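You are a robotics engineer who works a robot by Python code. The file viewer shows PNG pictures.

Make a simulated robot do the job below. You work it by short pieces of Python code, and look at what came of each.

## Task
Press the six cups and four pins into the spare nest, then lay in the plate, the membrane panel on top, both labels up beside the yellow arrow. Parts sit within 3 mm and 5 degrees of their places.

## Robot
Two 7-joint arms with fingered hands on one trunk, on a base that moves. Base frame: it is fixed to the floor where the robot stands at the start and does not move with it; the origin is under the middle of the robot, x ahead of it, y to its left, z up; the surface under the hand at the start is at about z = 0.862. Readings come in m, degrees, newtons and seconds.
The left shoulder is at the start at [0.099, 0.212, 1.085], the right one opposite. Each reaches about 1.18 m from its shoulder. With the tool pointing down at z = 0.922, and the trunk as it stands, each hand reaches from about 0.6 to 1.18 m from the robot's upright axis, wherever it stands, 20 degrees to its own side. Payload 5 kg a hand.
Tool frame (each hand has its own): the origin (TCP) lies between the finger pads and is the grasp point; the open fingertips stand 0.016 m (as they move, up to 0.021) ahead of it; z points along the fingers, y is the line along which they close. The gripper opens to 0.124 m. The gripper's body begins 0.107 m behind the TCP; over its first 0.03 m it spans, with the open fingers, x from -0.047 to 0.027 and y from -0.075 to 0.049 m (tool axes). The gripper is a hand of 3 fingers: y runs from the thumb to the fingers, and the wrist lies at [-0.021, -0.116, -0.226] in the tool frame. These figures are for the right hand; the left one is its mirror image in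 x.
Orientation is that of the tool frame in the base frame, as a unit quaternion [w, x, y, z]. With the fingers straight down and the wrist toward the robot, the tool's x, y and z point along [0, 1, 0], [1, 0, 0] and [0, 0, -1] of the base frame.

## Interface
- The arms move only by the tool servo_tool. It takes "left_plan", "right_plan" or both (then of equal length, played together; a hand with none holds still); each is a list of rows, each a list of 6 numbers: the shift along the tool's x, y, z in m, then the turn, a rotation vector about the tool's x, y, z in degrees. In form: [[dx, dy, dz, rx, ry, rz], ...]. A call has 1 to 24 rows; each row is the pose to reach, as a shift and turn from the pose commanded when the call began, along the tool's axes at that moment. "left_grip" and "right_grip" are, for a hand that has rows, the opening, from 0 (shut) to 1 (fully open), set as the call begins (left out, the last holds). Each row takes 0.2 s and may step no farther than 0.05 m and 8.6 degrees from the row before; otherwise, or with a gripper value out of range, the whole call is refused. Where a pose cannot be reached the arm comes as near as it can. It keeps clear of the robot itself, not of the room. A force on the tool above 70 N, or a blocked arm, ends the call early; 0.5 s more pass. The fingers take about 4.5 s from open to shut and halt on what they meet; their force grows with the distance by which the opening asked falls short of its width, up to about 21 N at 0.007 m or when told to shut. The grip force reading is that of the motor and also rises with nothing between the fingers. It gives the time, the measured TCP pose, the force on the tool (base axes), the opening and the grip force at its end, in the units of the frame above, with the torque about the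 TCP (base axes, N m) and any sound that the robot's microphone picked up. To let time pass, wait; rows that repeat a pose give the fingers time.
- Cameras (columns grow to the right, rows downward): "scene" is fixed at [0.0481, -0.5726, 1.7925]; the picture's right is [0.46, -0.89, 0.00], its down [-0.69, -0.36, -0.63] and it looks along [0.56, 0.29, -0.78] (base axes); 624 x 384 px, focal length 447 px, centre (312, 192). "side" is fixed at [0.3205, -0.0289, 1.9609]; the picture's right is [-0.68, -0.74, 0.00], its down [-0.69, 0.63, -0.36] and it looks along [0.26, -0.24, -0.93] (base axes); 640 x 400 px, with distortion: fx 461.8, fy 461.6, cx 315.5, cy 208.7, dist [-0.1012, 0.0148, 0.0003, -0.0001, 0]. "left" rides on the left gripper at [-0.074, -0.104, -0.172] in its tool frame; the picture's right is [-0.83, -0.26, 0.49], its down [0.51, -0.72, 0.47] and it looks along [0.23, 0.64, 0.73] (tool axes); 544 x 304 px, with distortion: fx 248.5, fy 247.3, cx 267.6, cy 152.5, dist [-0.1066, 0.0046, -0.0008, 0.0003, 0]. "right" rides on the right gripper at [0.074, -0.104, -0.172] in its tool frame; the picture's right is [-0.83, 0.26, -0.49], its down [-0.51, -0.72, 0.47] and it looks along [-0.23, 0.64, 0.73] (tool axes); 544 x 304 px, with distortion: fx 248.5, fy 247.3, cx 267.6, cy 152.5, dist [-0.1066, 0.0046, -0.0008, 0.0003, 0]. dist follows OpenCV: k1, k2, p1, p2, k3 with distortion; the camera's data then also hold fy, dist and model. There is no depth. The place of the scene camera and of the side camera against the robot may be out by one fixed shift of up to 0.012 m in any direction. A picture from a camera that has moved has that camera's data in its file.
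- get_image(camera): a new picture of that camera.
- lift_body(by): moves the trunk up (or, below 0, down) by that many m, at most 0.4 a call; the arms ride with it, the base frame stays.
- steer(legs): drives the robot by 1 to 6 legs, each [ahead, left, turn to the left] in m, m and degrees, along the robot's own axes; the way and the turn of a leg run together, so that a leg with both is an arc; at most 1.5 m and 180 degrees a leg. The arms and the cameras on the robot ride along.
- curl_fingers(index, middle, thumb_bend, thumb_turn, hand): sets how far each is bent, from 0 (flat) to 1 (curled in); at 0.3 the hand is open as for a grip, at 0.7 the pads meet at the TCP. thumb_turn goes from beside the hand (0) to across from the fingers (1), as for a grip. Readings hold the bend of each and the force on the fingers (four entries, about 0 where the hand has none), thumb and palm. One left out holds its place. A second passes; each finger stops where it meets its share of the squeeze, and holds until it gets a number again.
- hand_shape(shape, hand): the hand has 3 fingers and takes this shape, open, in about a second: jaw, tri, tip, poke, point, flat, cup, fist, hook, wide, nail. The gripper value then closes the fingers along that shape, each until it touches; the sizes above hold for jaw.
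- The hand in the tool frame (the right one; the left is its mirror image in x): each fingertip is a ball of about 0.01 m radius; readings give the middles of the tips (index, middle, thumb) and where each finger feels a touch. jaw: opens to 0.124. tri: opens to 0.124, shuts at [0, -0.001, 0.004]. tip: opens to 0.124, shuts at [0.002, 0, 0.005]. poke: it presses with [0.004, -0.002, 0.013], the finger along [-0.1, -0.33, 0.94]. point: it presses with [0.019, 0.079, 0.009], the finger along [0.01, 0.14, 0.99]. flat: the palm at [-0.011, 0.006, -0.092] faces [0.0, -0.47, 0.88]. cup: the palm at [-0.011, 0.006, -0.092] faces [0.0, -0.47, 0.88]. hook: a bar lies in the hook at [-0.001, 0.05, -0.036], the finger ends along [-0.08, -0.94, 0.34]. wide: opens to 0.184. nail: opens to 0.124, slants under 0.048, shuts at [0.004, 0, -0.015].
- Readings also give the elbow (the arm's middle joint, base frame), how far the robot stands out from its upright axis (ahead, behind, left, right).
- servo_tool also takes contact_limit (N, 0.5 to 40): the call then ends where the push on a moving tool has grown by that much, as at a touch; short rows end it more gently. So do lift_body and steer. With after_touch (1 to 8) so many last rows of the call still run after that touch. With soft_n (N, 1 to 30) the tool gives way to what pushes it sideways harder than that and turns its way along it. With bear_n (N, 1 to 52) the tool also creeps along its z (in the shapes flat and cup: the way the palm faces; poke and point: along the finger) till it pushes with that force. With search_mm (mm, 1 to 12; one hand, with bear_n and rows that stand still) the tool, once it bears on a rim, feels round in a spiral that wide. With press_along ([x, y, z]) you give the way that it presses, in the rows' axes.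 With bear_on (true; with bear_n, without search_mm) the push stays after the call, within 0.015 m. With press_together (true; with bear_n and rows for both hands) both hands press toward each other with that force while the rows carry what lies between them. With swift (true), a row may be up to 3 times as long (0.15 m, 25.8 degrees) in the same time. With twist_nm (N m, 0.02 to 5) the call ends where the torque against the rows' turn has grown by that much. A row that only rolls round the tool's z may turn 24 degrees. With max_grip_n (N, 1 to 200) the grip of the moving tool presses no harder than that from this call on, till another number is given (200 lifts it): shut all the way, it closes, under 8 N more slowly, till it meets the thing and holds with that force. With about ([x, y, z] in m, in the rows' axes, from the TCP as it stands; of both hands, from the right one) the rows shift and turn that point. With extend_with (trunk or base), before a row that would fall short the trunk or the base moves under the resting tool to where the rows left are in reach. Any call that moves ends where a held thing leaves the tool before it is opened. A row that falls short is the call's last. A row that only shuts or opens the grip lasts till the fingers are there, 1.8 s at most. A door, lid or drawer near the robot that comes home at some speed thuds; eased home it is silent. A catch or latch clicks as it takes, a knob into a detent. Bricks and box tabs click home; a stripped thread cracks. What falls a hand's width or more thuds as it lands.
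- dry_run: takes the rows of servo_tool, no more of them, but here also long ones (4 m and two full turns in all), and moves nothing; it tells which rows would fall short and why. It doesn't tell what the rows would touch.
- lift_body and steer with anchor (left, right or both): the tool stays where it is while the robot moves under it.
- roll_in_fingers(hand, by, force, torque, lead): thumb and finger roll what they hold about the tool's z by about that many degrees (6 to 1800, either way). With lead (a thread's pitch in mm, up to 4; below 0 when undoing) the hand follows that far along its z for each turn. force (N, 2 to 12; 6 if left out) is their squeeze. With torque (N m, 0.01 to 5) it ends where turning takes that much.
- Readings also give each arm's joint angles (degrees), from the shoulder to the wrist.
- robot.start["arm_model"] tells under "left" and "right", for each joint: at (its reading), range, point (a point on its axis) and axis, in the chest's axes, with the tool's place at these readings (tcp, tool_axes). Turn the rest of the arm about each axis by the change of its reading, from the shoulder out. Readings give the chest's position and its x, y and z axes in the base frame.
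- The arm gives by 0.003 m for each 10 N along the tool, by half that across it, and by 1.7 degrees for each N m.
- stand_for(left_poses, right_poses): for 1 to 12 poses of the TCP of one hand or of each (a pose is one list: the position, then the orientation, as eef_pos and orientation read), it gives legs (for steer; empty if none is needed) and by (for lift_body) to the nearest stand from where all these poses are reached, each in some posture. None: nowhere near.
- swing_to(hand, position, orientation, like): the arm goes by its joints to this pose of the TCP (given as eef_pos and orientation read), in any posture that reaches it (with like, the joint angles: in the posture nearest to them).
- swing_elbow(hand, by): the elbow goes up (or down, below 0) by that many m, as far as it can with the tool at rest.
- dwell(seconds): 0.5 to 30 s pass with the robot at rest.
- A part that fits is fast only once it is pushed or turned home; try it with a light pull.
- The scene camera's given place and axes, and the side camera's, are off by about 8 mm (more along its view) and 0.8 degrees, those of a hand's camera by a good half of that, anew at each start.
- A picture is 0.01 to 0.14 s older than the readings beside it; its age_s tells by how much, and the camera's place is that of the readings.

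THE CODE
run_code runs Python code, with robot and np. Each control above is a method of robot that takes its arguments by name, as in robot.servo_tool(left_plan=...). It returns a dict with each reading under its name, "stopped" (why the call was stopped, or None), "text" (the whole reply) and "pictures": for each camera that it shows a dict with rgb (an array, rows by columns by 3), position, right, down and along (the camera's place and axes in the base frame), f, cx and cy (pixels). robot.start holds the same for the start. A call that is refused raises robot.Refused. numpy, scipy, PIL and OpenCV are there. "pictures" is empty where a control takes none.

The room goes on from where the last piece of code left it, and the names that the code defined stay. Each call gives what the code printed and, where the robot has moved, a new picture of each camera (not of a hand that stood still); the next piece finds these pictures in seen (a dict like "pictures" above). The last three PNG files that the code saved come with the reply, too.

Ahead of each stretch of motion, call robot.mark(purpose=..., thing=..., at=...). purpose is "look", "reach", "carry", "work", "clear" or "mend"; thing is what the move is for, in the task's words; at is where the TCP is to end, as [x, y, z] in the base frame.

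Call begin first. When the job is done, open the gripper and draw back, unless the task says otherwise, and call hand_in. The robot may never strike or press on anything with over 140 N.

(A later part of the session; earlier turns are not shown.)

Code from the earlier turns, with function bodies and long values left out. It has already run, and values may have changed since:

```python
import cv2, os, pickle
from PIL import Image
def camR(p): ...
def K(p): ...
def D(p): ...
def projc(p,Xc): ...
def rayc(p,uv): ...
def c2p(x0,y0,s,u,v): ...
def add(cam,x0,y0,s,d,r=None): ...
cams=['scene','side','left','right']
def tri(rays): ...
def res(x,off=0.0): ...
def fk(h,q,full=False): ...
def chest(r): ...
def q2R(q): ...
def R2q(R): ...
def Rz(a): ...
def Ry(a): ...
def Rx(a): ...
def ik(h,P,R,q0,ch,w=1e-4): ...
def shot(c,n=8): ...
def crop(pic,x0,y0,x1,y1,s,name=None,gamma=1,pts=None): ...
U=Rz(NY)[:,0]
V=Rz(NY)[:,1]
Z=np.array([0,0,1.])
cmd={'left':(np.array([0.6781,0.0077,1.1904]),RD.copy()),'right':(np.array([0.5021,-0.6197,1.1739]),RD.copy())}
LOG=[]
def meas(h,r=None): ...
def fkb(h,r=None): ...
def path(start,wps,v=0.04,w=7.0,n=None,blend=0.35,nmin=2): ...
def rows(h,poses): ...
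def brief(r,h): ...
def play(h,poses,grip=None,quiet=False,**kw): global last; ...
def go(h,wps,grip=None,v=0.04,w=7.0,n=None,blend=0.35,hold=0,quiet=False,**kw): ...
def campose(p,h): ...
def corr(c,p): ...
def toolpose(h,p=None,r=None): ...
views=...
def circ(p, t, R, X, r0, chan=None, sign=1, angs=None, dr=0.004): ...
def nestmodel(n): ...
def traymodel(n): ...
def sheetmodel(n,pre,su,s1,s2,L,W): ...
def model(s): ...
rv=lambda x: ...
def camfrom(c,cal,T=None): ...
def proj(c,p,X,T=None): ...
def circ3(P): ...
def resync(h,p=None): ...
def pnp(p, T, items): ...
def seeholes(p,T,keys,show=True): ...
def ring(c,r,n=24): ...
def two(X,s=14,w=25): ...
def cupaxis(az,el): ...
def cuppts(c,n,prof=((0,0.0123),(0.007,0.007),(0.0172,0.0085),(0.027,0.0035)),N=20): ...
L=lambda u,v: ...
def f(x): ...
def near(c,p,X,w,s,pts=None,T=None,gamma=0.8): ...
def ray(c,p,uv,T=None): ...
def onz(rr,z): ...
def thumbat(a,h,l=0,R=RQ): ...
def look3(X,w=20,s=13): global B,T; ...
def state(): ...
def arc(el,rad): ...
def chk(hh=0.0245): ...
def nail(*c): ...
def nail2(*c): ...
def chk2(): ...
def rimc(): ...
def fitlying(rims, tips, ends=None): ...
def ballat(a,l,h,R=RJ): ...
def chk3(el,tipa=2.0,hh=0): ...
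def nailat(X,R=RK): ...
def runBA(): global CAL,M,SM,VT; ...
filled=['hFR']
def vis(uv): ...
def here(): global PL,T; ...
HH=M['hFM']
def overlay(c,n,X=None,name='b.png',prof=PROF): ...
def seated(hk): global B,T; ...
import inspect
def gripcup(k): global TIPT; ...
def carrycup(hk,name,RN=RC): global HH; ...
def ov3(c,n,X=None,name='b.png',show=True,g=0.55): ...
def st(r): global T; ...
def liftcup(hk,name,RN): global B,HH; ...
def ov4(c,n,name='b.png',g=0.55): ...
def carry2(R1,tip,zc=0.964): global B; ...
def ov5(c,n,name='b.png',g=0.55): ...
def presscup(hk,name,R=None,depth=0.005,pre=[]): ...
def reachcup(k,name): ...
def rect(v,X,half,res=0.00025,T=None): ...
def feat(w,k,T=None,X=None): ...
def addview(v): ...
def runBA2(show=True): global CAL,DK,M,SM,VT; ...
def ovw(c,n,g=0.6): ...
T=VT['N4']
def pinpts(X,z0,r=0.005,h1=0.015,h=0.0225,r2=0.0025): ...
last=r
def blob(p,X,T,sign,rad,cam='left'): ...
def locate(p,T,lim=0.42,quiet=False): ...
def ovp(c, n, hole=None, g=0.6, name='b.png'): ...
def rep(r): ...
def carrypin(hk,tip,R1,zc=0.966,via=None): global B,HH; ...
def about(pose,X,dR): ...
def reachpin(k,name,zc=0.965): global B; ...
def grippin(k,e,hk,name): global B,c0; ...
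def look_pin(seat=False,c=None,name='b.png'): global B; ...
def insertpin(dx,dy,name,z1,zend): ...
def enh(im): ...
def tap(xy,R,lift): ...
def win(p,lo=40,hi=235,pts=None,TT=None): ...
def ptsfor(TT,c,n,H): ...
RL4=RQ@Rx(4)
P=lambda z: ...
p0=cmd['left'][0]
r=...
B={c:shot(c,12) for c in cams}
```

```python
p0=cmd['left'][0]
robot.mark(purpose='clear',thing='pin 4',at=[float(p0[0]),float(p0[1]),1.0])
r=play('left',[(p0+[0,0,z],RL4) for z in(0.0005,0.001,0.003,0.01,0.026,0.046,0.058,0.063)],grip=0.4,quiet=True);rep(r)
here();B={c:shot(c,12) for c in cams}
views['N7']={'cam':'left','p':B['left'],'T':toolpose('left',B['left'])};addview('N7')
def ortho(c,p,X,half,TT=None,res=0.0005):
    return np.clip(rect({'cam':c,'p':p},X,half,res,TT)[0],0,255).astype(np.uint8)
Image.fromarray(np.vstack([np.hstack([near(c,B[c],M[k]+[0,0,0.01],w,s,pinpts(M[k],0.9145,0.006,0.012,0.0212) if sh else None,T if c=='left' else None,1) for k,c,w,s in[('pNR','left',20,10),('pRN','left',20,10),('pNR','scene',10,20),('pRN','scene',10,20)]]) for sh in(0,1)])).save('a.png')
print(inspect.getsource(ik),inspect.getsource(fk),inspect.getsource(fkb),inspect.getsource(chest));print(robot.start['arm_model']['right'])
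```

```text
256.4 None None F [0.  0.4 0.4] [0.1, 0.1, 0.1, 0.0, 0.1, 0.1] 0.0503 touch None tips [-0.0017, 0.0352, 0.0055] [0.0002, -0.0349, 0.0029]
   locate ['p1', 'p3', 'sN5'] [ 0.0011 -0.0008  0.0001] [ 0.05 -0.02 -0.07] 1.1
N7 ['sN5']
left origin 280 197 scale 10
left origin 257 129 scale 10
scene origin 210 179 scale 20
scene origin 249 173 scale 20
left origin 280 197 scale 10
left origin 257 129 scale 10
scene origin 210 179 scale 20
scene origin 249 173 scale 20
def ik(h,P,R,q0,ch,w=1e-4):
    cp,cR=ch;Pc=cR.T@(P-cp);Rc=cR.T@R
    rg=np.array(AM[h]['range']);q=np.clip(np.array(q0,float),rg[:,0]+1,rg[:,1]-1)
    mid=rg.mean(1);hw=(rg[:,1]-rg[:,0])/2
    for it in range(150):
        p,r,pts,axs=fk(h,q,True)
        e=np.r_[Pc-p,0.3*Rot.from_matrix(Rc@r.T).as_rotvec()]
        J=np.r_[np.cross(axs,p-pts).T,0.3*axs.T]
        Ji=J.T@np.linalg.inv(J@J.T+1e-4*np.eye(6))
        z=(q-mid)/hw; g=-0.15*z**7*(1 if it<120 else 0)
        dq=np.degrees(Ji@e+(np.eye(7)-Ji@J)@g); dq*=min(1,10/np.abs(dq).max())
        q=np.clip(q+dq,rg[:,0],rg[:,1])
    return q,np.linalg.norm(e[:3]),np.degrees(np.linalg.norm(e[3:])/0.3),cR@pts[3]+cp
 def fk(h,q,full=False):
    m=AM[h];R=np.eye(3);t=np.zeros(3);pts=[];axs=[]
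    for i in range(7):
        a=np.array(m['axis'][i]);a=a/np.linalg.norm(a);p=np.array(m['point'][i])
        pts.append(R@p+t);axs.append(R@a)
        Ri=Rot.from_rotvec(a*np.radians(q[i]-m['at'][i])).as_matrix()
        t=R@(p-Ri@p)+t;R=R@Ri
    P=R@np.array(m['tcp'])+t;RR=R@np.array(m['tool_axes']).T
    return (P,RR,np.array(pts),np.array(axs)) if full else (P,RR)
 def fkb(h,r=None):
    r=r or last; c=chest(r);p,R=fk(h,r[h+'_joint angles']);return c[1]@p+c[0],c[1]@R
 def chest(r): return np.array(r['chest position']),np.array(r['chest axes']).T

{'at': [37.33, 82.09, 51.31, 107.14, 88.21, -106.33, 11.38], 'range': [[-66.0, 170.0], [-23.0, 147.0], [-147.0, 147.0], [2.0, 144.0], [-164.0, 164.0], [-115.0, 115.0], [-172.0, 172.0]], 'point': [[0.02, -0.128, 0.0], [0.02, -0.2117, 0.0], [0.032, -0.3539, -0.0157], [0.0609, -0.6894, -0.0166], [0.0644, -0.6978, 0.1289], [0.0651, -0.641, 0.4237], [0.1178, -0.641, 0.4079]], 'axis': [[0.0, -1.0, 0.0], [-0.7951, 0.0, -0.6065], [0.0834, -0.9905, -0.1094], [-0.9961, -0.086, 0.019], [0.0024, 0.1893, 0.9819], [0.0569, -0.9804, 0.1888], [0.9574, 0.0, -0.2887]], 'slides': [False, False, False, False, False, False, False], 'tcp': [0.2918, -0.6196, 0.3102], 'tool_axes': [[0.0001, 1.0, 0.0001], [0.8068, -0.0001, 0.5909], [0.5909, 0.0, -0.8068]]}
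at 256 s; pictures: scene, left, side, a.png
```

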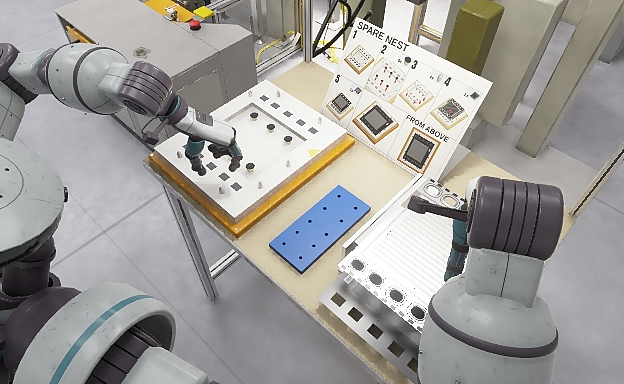

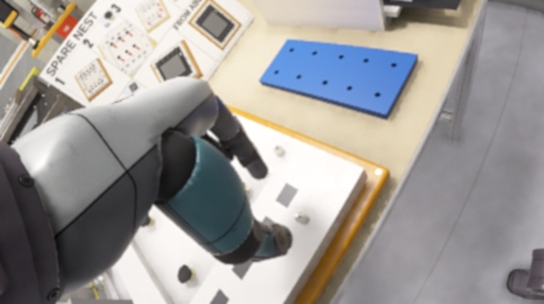

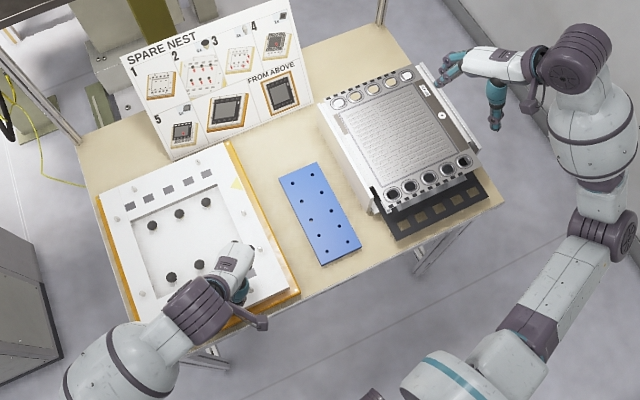

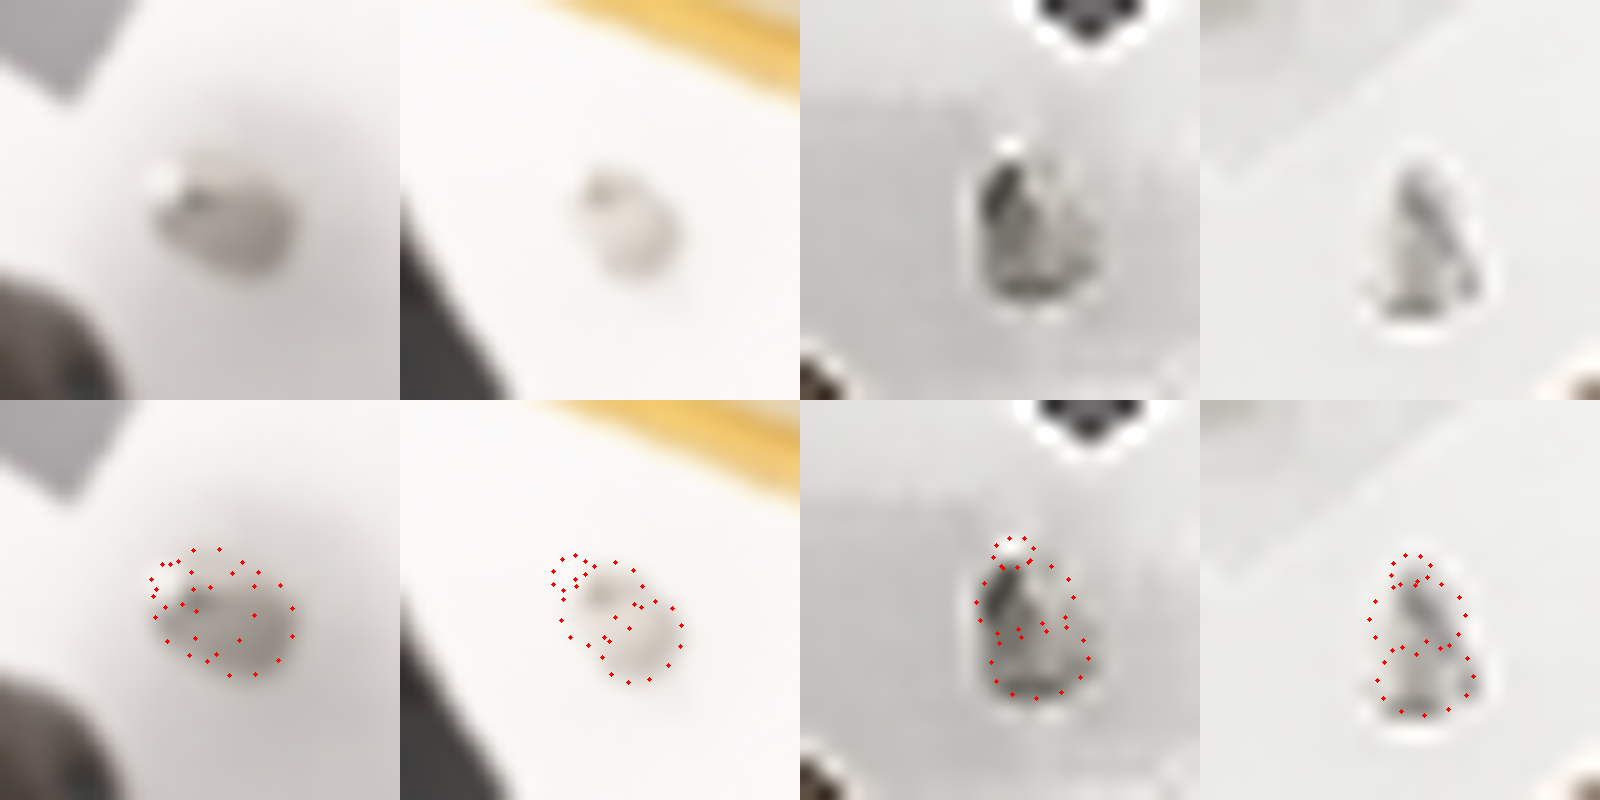

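```python
import inspect
PS={c:shot(c,8) for c in ['scene','side','left','right']}
for c in ['scene','side','right']:
    im=PS[c]['rgb'];Image.fromarray(cv2.resize((255*(im/255.)**0.8).astype(np.uint8),None,fx=2.4,fy=2.4,interpolation=cv2.INTER_CUBIC)).save(f'{c}.png')
print(last['text'])
```

```text
time_s: 256.4
left_eef_pos: [0.5701, -0.0601, 0.9992]
left_orientation: [-0.032, 0.939, 0.341, -0.013]
left_force: [0.3, -0.3, -0.4]
left_wrist_torque: [0.0, 0.01, -0.04]
left_grip_width: 0.0503
left_grasp_force: 0.0
left_shape: tip
left_bend: [0.53, 0.93, 0.55, 1.0]
left_finger forces: [0.1, 0.1, 0.1, 0.0, 0.1, 0.1]
left_fingertips: [[-0.0017, 0.0352, 0.0055], [0.0133, -0.0047, -0.0573], [0.0002, -0.0349, 0.0029]]
left_joint angles: [131.3, 35.3, -74.6, 125.8, 82.1, -77.6, 42.6]
left_elbow: [0.5089, 0.4591, 1.1302]
right_eef_pos: [0.5013, -0.6197, 1.1737]
right_orientation: [0.0, 0.707, 0.708, 0.001]
right_force: [-0.8, -0.2, 0.1]
right_wrist_torque: [0.03, -0.02, -0.01]
right_grip_width: 0.1237
right_grasp_force: 0.0
right_shape: jaw
right_bend: [0.3, 0.3, 0.3, 0.97]
right_finger forces: [0.0, 0.1, 0.1, 0.0, 0.0, 0.0]
right_fingertips: [[0.0082, 0.0712, 0.0036], [-0.0158, 0.0716, 0.0049], [0.0001, -0.0717, 0.0011]]
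right_joint angles: [37.4, 82.1, 51.3, 107.1, 88.2, -106.3, 11.4]
right_elbow: [0.1256, -0.6878, 1.0463]
left joints allow a turn about the tool's z of: [200.0, -140.0]
trunk travel left (down, up): [-0.274, 0.289]
robot x, y, heading: [-0.0001, 0.0033, 0.1]
stands out: [0.631, 0.297, 0.544, 0.766]
chest position: [0.0823, 0.0011, 1.0957]
chest axes: [[0.8065, 0.0, -0.5913], [0.0, 1.0, 0.0], [0.5913, 0.0, 0.8065]]
at 256 s; pictures: scene.png, side.png, right.png
```

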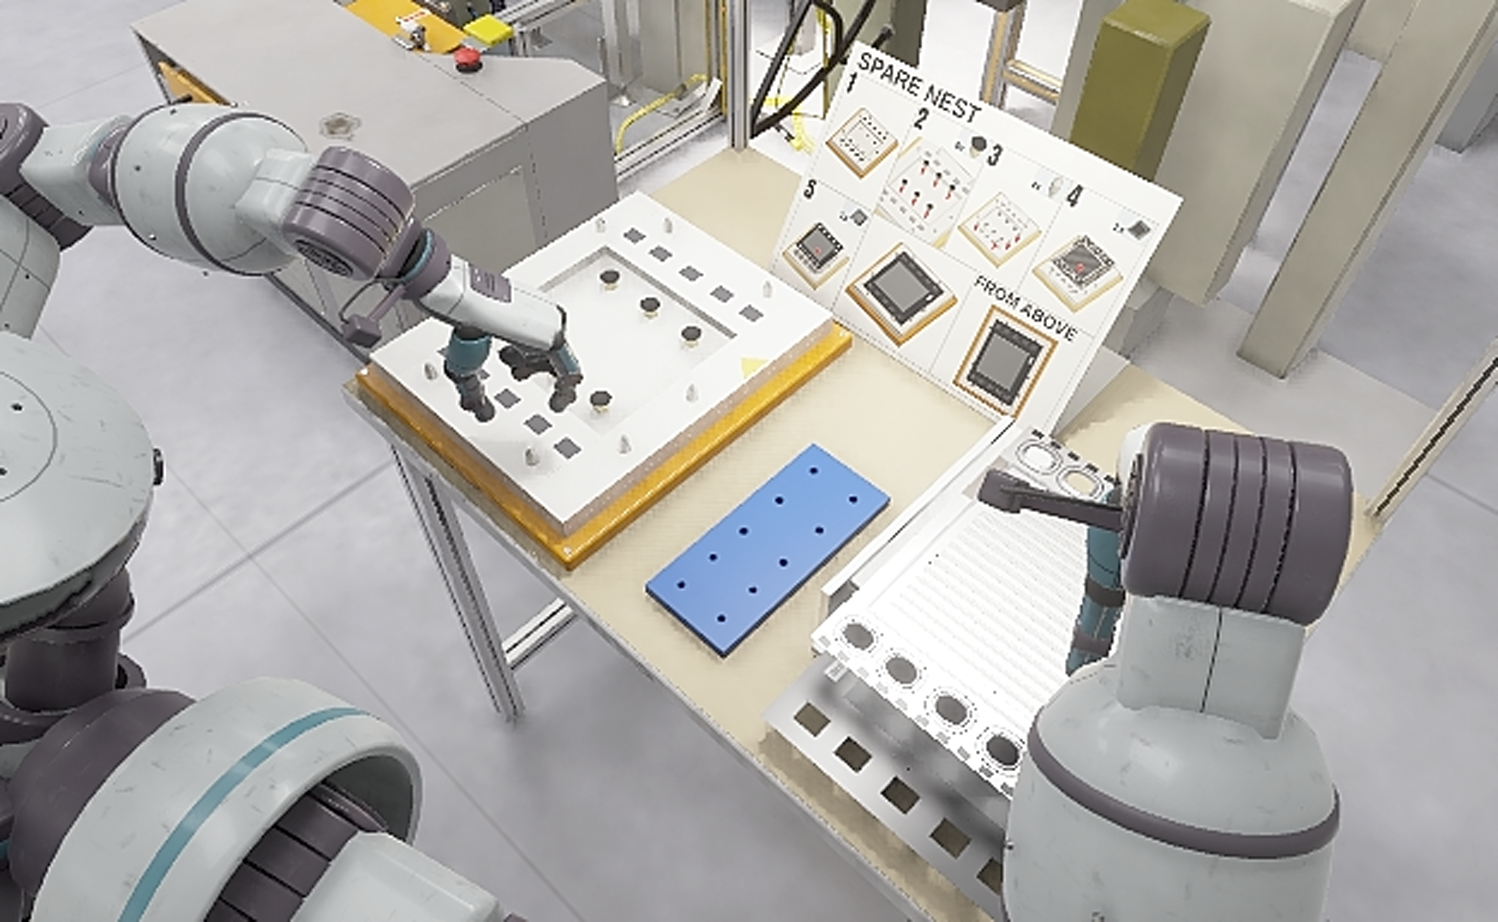

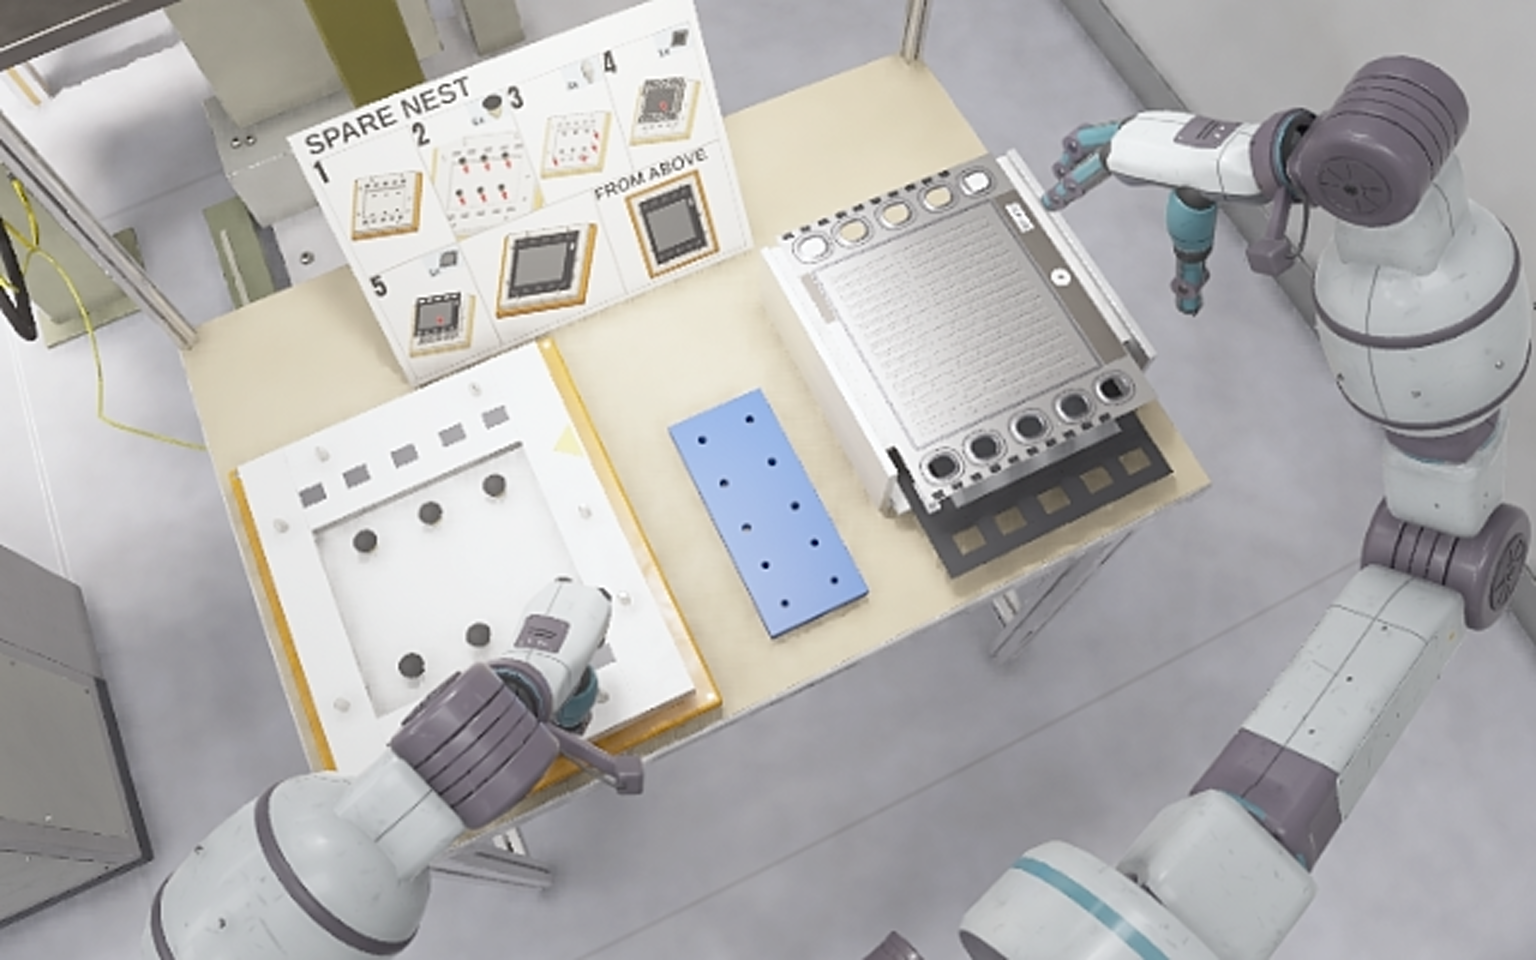

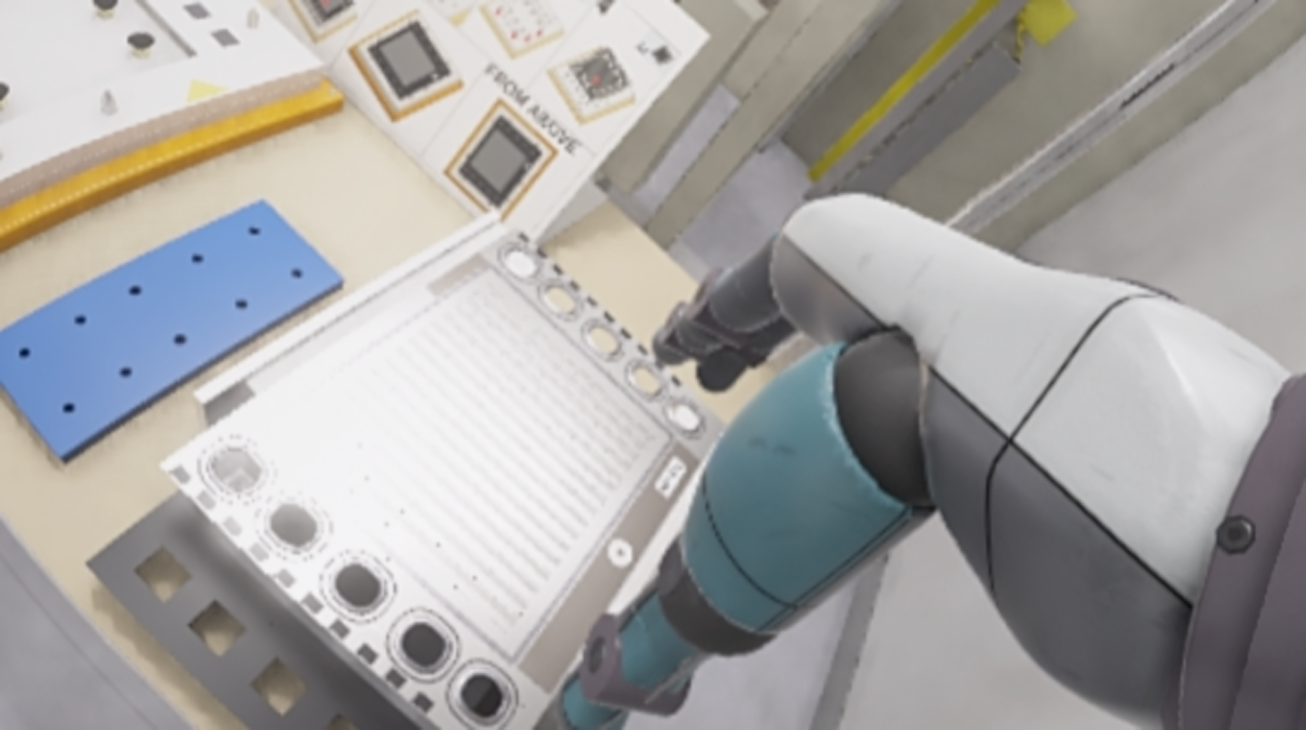

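```python
crop(PS['side'],305,50,515,260,6,'a.png',gamma=1.2)
crop(PS['scene'],300,160,470,384,6,'b.png',gamma=1.6)
crop(PS['right'],0,70,320,304,4,'c.png',gamma=1.5)
print({k:np.round(v,4) for k,v in M.items() if k[0] in 'mq'})
```

```text
{'mNL': array([ 0.4895, -0.4138,  0.952 ]), 'mNR': array([ 0.412 , -0.6702,  0.952 ]), 'mFL': array([ 0.8131, -0.5116,  0.952 ]), 'mFR': array([ 0.7356, -0.768 ,  0.952 ]), 'mF1': array([ 0.7772, -0.533 ,  0.952 ]), 'mN1': array([ 0.5076, -0.4514,  0.952 ]), 'mF2': array([ 0.7632, -0.5794,  0.952 ]), 'mN2': array([ 0.4935, -0.4979,  0.952 ]), 'mF3': array([ 0.748 , -0.6298,  0.952 ]), 'mN3': array([ 0.4783, -0.5482,  0.952 ]), 'mF4': array([ 0.7327, -0.6801,  0.952 ]), 'mN4': array([ 0.4631, -0.5986,  0.952 ]), 'mF5': array([ 0.7187, -0.7265,  0.952 ]), 'mN5': array([ 0.449, -0.645,  0.952]), 'qNL': array([ 0.4268, -0.3965,  0.8941]), 'qNR': array([ 0.3488, -0.6527,  0.8941]), 'qFL': array([ 0.7502, -0.4949,  0.8941]), 'qFR': array([ 0.6722, -0.7512,  0.8941]), 'qF1': array([ 0.713 , -0.5206,  0.8941]), 'qN1': array([ 0.4434, -0.4386,  0.8941]), 'qF2': array([ 0.6988, -0.567 ,  0.8941]), 'qN2': array([ 0.4293, -0.485 ,  0.8941]), 'qF3': array([ 0.6835, -0.6174,  0.8941]), 'qN3': array([ 0.414 , -0.5353,  0.8941]), 'qF4': array([ 0.6682, -0.6677,  0.8941]), 'qN4': array([ 0.3987, -0.5856,  0.8941]), 'qF5': array([ 0.6541, -0.7141,  0.8941]), 'qN5': array([ 0.3846, -0.632 ,  0.8941])}
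at 256 s; pictures: a.png, b.png, c.png
```

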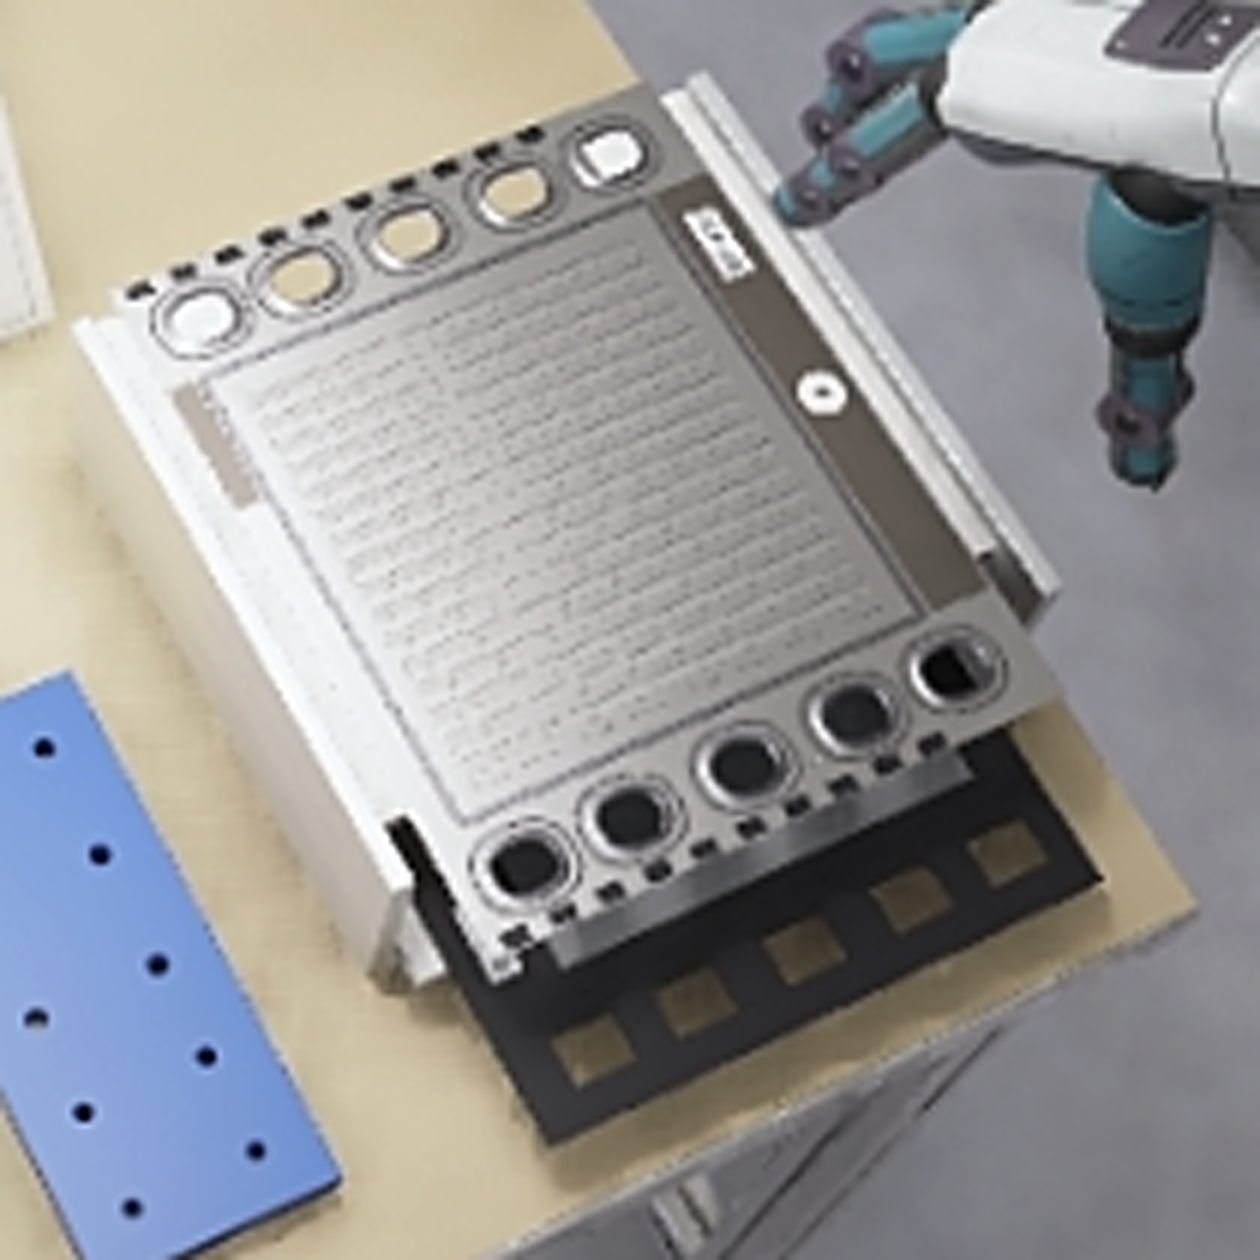

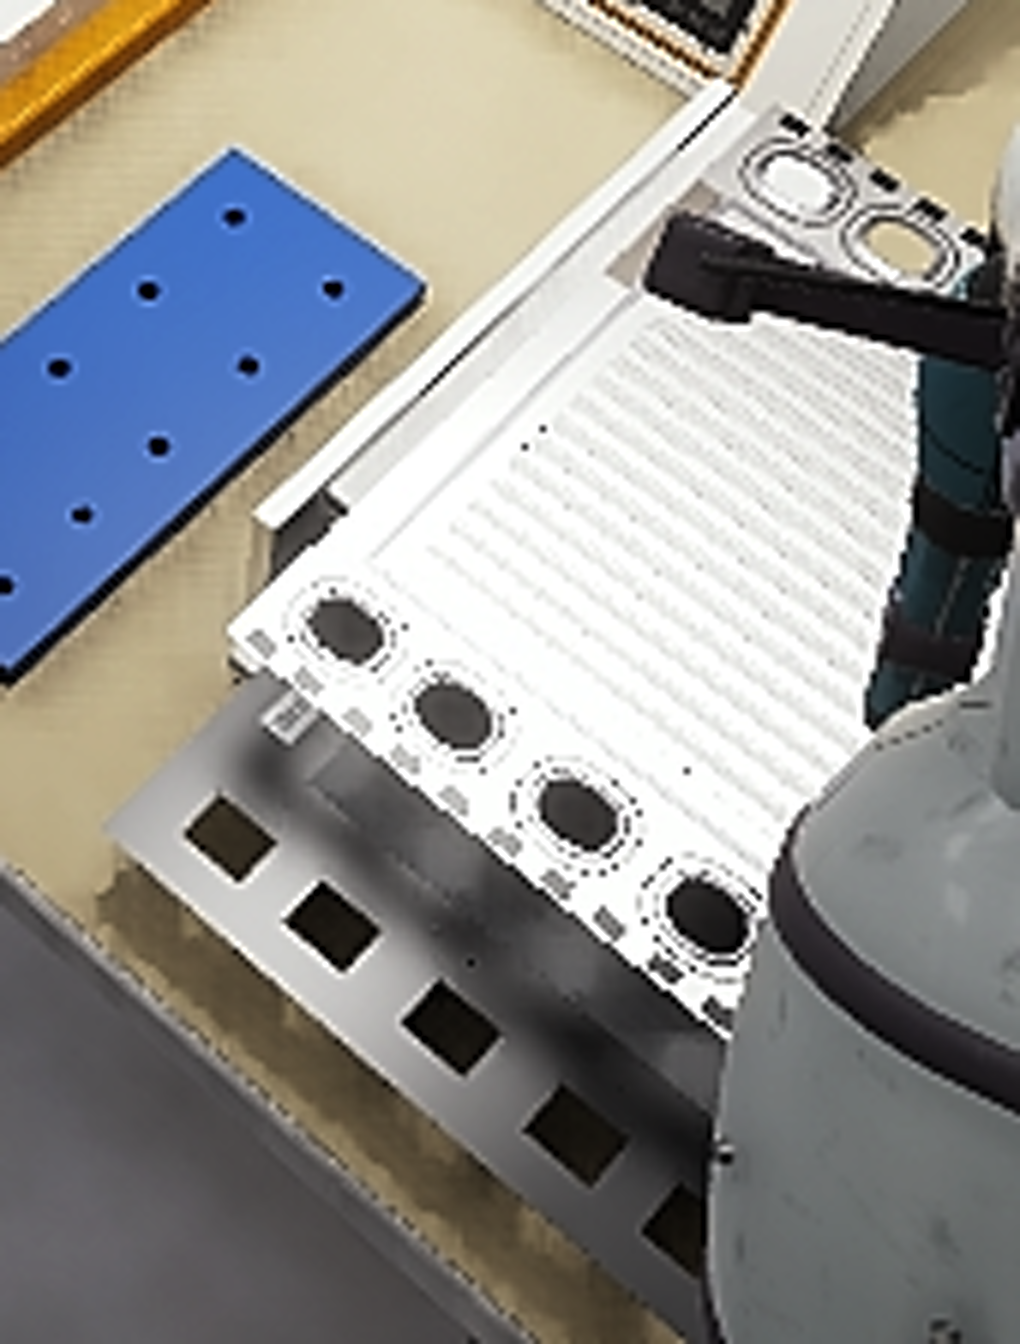

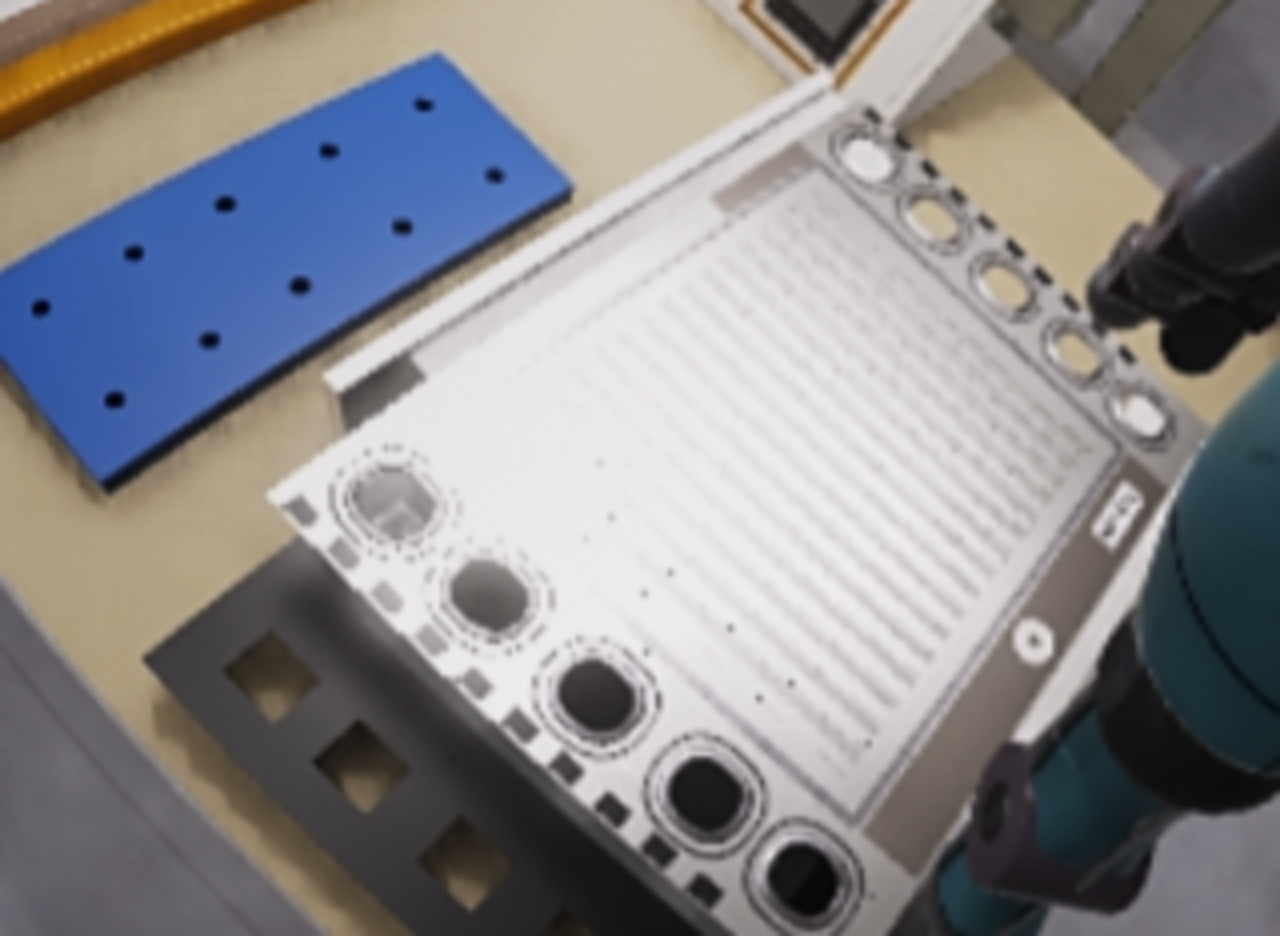

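```python
print([(k,v['cam']) for k,v in views.items()])
for h in ['right']:
    q=last[h+'_joint angles'];P,R,pts,axs=fk(h,q,True)
    print(np.round((pts-P)@R,3));print(np.round(axs@R,3))
    print([round(np.linalg.norm(pts[i+1]-pts[i]),3) for i in range(6)])
seenb=set()
for l in LOG:
    k=(l.get('left_shape'),round(l['left_grip_width'],2))
    if k not in seenb:
        seenb.add(k);print(k,l['left_grip_width'],l['left_bend'],l['left_fingertips'])
names=[k for k,v in globals().items() if isinstance(v,dict) and ('rgb' in v or any(isinstance(x,dict) and 'rgb' in x for x in v.values()))]
print(names)
```

```text
[('scene', 'scene'), ('side', 'side'), ('L0', 'left'), ('R0', 'right'), ('L1', 'left'), ('L2', 'left'), ('L3', 'left'), ('L4', 'left'), ('L5', 'left'), ('N0', 'left'), ('N1', 'left'), ('N2', 'left'), ('N3', 'left'), ('N4', 'left'), ('N5', 'left'), ('N6', 'left'), ('N7', 'left')]
[[ 0.491 -0.403  0.09 ]
 [ 0.408 -0.403  0.09 ]
 [ 0.265 -0.403  0.11 ]
 [-0.07  -0.38   0.127]
 [-0.078 -0.291  0.012]
 [-0.021 -0.116 -0.226]
 [-0.021 -0.083 -0.182]]
[[-1.     0.001 -0.001]
 [-0.001 -1.     0.019]
 [-0.991  0.003  0.137]
 [-0.086 -0.792 -0.604]
 [ 0.19   0.582 -0.79 ]
 [-0.98   0.158 -0.119]
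 [ 0.     0.602  0.799]]
[np.float64(0.084), np.float64(0.144), np.float64(0.337), np.float64(0.146), np.float64(0.3), np.float64(0.055)]
('jaw', 0.04) 0.0385 [0.58, 0.58, 0.58, 1.0] [[-0.0082, 0.028, 0.0056], [0.0156, 0.029, 0.0041], [0.0, -0.0304, 0.0038]]
('jaw', 0.01) 0.015 [0.68, 0.65, 0.65, 1.0] [[-0.008, 0.0129, 0.0056], [0.0149, 0.0177, 0.0045], [-0.0001, -0.0161, 0.0035]]
('jaw', 0.03) 0.028 [0.61, 0.61, 0.61, 1.0] [[-0.0079, 0.023, 0.0051], [0.0152, 0.0236, 0.0055], [-0.0003, -0.0238, 0.0028]]
('jaw', 0.02) 0.0169 [0.67, 0.66, 0.64, 1.0] [[-0.0096, 0.0148, 0.0042], [0.0163, 0.0162, 0.0058], [-0.0011, -0.0187, 0.0034]]
('jaw', 0.0) 0.0014 [0.69, 0.7, 0.69, 1.0] [[-0.0087, 0.0098, 0.0044], [0.0163, 0.0085, 0.0046], [0.0001, -0.0122, 0.0041]]
('tip', 0.03) 0.026 [0.61, 0.93, 0.62, 1.0] [[-0.0022, 0.0217, 0.0053], [0.013, -0.0039, -0.0566], [0.0001, -0.0236, 0.0029]]
('tip', 0.01) 0.0111 [0.68, 0.97, 0.66, 1.0] [[-0.0032, 0.0125, 0.0047], [0.0127, -0.0039, -0.0636], [0.0007, -0.0146, 0.0023]]
('tip', 0.02) 0.0209 [0.62, 0.95, 0.63, 1.0] [[-0.0022, 0.0198, 0.0054], [0.0132, -0.0041, -0.061], [0.0, -0.0216, 0.0038]]
('tip', 0.0) 0.0043 [0.67, 1.0, 0.68, 1.0] [[-0.0026, 0.0123, 0.0055], [0.0124, -0.004, -0.0711], [0.0001, -0.0142, 0.0036]]
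('tip', 0.05) 0.0503 [0.53, 0.93, 0.55, 1.0] [[-0.0017, 0.0352, 0.0055], [0.0133, -0.0047, -0.0573], [0.0002, -0.0349, 0.0029]]
['seen', 'P0', 'p', 'A0', 'A1', 'pr', 'ps_', 'B', 'p5', 'old', 'PL', 'Bold', 'PS']
at 256 s; pictures: none, as the robot has not moved
```

```python
def plane(c,p,O,ex,ey,xr,yr,res=0.00025,T=None,grid=0.02,gamma=0.8):
    t,R=camfrom(c,CAL[c],T)
    xs=np.arange(xr[0],xr[1],res);ys=np.arange(yr[0],yr[1],res);X,Y=np.meshgrid(xs,ys)
    Pw=O+X[...,None]*ex+Y[...,None]*ey;Xc=(Pw.reshape(-1,3)-t)@R
    uv=projc(p,Xc).reshape(*X.shape,2).astype(np.float32)
    ok=((Xc[:,2]>0.02)&(np.linalg.norm(Xc[:,:2],axis=1)<1.75*Xc[:,2])).reshape(X.shape)
    im=cv2.remap(p.get('f32',p['rgb'].astype(np.float32)),uv[...,0],uv[...,1],cv2.INTER_CUBIC);im[~ok]=0
    im=np.ascontiguousarray((255*(np.clip(im,0,255)/255)**gamma).astype(np.uint8))
    if grid:
        ov=im.copy()
        for g in np.arange(np.ceil(xr[0]/grid),xr[1]/grid):
            x=int(round((g*grid-xr[0])/res));cv2.line(ov,(x,0),(x,len(ys)),(255,0,0),1);cv2.putText(im,'%d'%round(g*grid*1000),(x+2,12),0,0.4,(255,0,0),1);cv2.putText(ov,'%d'%round(g*grid*1000),(x+2,12),0,0.4,(255,0,0),1)
        for g in np.arange(np.ceil(yr[0]/grid),yr[1]/grid):
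            y=int(round((g*grid-yr[0])/res));cv2.line(ov,(0,y),(len(xs),y),(255,0,0),1);cv2.putText(im,'%d'%round(g*grid*1000),(2,y-2),0,0.4,(255,0,0),1);cv2.putText(ov,'%d'%round(g*grid*1000),(2,y-2),0,0.4,(255,0,0),1)
        im=cv2.addWeighted(im,0.65,ov,0.35,0)
    return im
TL=toolpose('left',PS['left']);TR=toolpose('right',PS['right'])
a=plane('scene',PS['scene'],TL[0],TL[1][:,2],TL[1][:,1],(-0.24,0.04),(-0.15,0.1))
Image.fromarray(a).save('a.png')
b=plane('side',PS['side'],TR[0],TR[1][:,2],TR[1][:,1],(-0.24,0.04),(-0.15,0.1))
Image.fromarray(b).save('b.png')
c=plane('left',PS['left'],TL[0],TL[1][:,2],TL[1][:,1],(-0.14,0.04),(-0.1,0.1),T=TL,res=0.0002)
Image.fromarray(c).save('c.png')
```

```text
at 256 s; pictures: a.png, b.png, c.png
```

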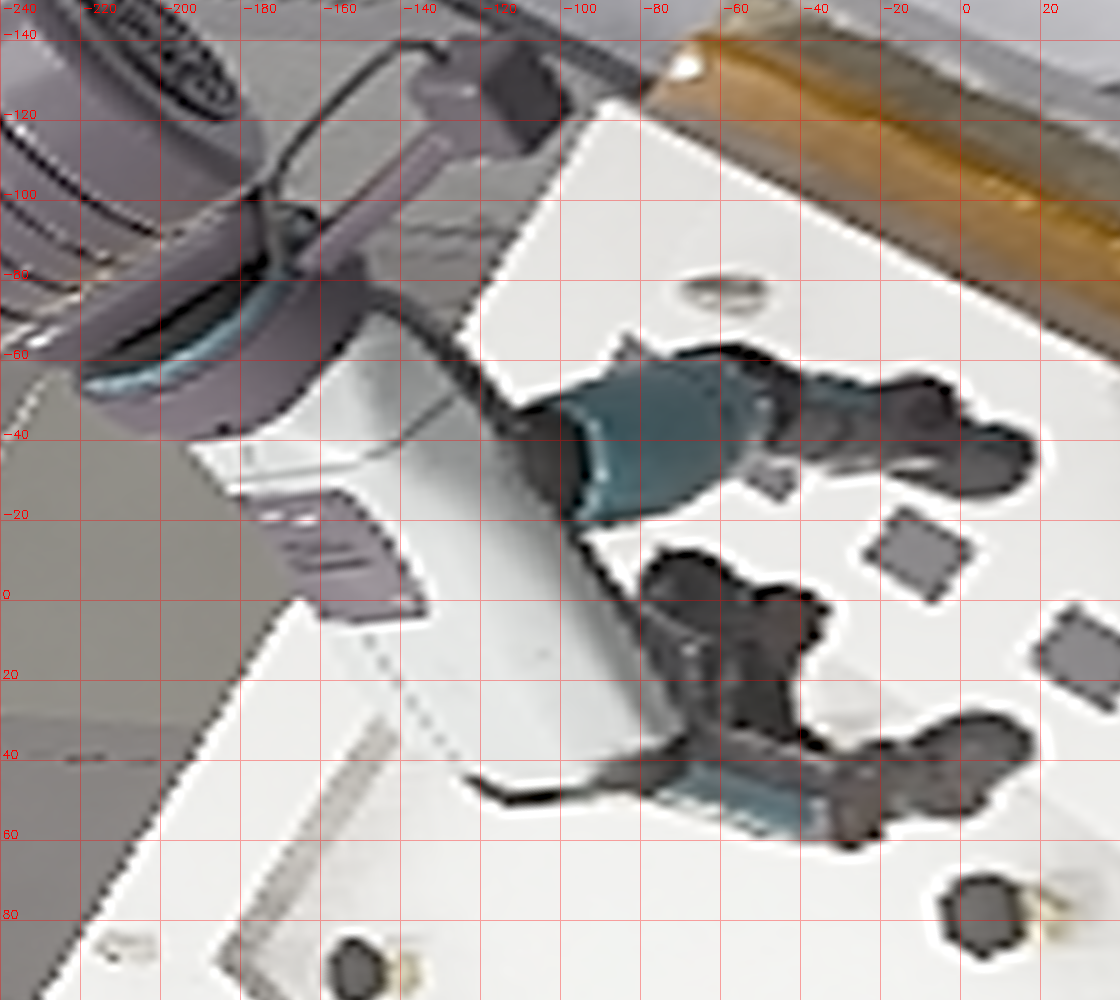

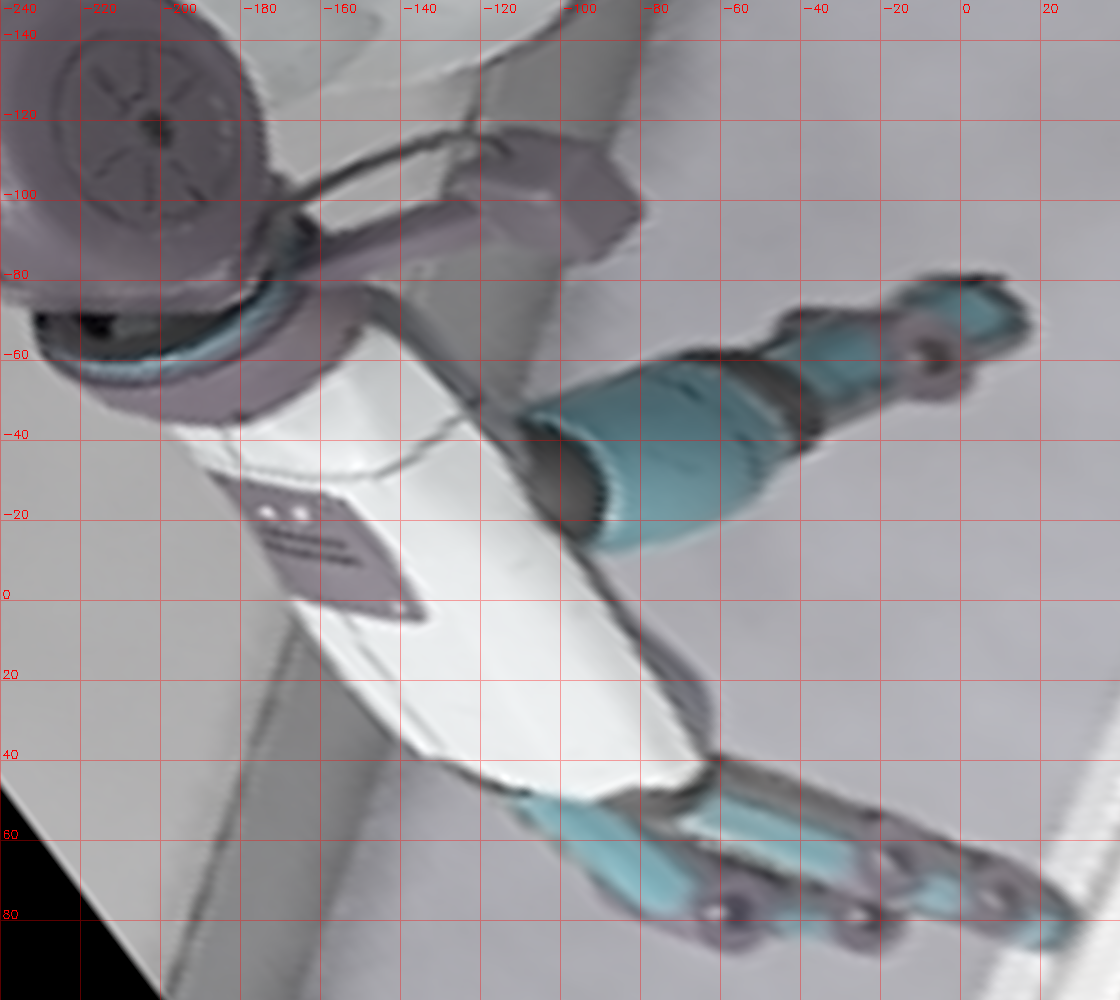

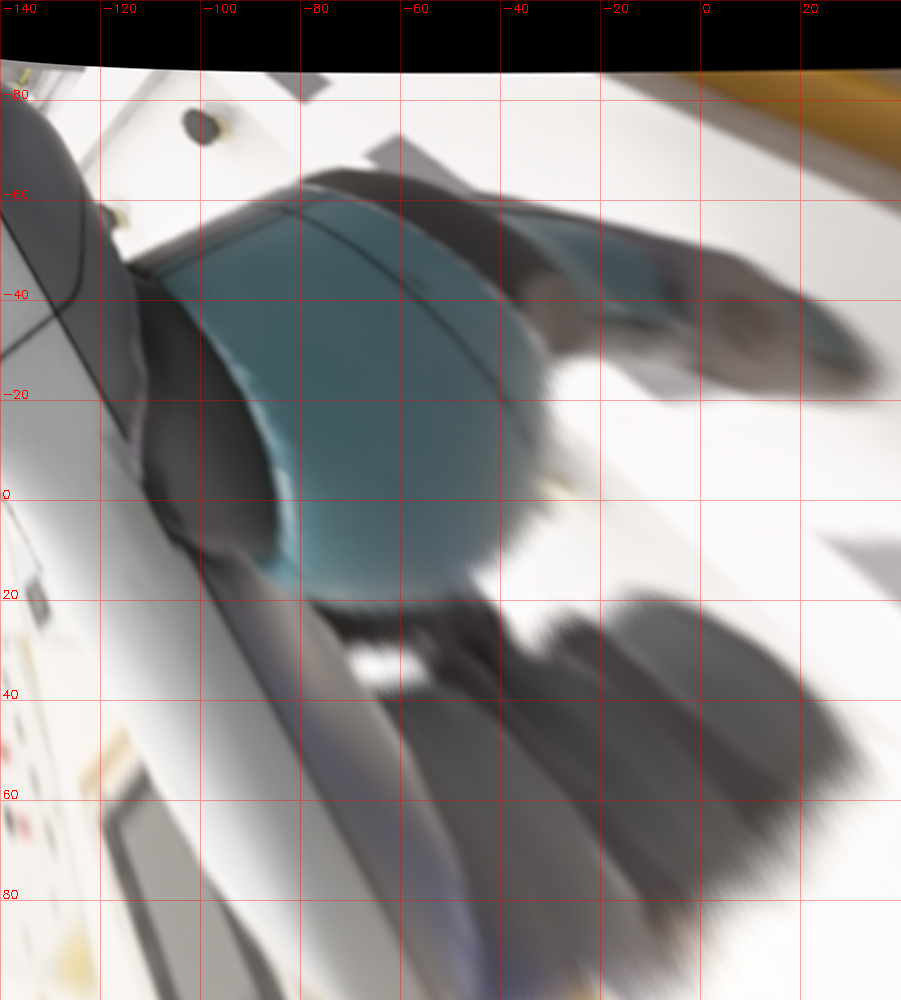

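```python
print(U,V)
def W(u,v,z): return u*U+v*V+z*Z
def uvz(X): X=np.asarray(X);return np.array([X@U,X@V,X@Z]).T
def top(c,p,z,ur,vr,res=0.0004,T=None,grid=0.02,gamma=1):
    # image x = -v, image y = -u
    return plane(c,p,np.array([0,0,z]),-V,-U,(-vr[1],-vr[0]),(-ur[1],-ur[0]),res,T,grid,gamma)
Image.fromarray(top('side',PS['side'],0.952,(0.55,0.97),(-0.58,-0.2),gamma=1.3)).save('a.png')
Image.fromarray(np.vstack([top(c,PS[c],0.8942,(0.48,0.70),(-0.60,-0.18),res=0.00035,gamma=0.7) for c in ['side','scene']])).save('b.png')
Image.fromarray(np.vstack([top(c,PS[c],0.862,(0.44,1.04),(-0.66,0.48),res=0.0009,gamma=1,grid=0.05) for c in ['side','scene']])).save('c.png')
for k in ['mNL','mFR','mN2','mN3','mN4','qNL','qFR','qN2','qN3','qN4']:print(k,uvz(M[k]).round(4))
print(uvz([0.7612,-0.0306,0.9145]))
```

```text
[ 0.9573 -0.289  -0.    ] [0.289  0.9573 0.    ]
mNL [ 0.5882 -0.2546  0.952 ]
mFR [ 0.9262 -0.5226  0.952 ]
mN2 [ 0.6164 -0.334   0.952 ]
mN3 [ 0.6163 -0.3866  0.952 ]
mN4 [ 0.6163 -0.4392  0.952 ]
qNL [ 0.5232 -0.2562  0.8941]
qFR [ 0.8606 -0.5249  0.8941]
qN2 [ 0.5512 -0.3402  0.8941]
qN3 [ 0.5511 -0.3928  0.8941]
qN4 [ 0.5509 -0.4454  0.8941]
[0.7376 0.1907 0.9145]
at 256 s; pictures: a.png, b.png, c.png
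```

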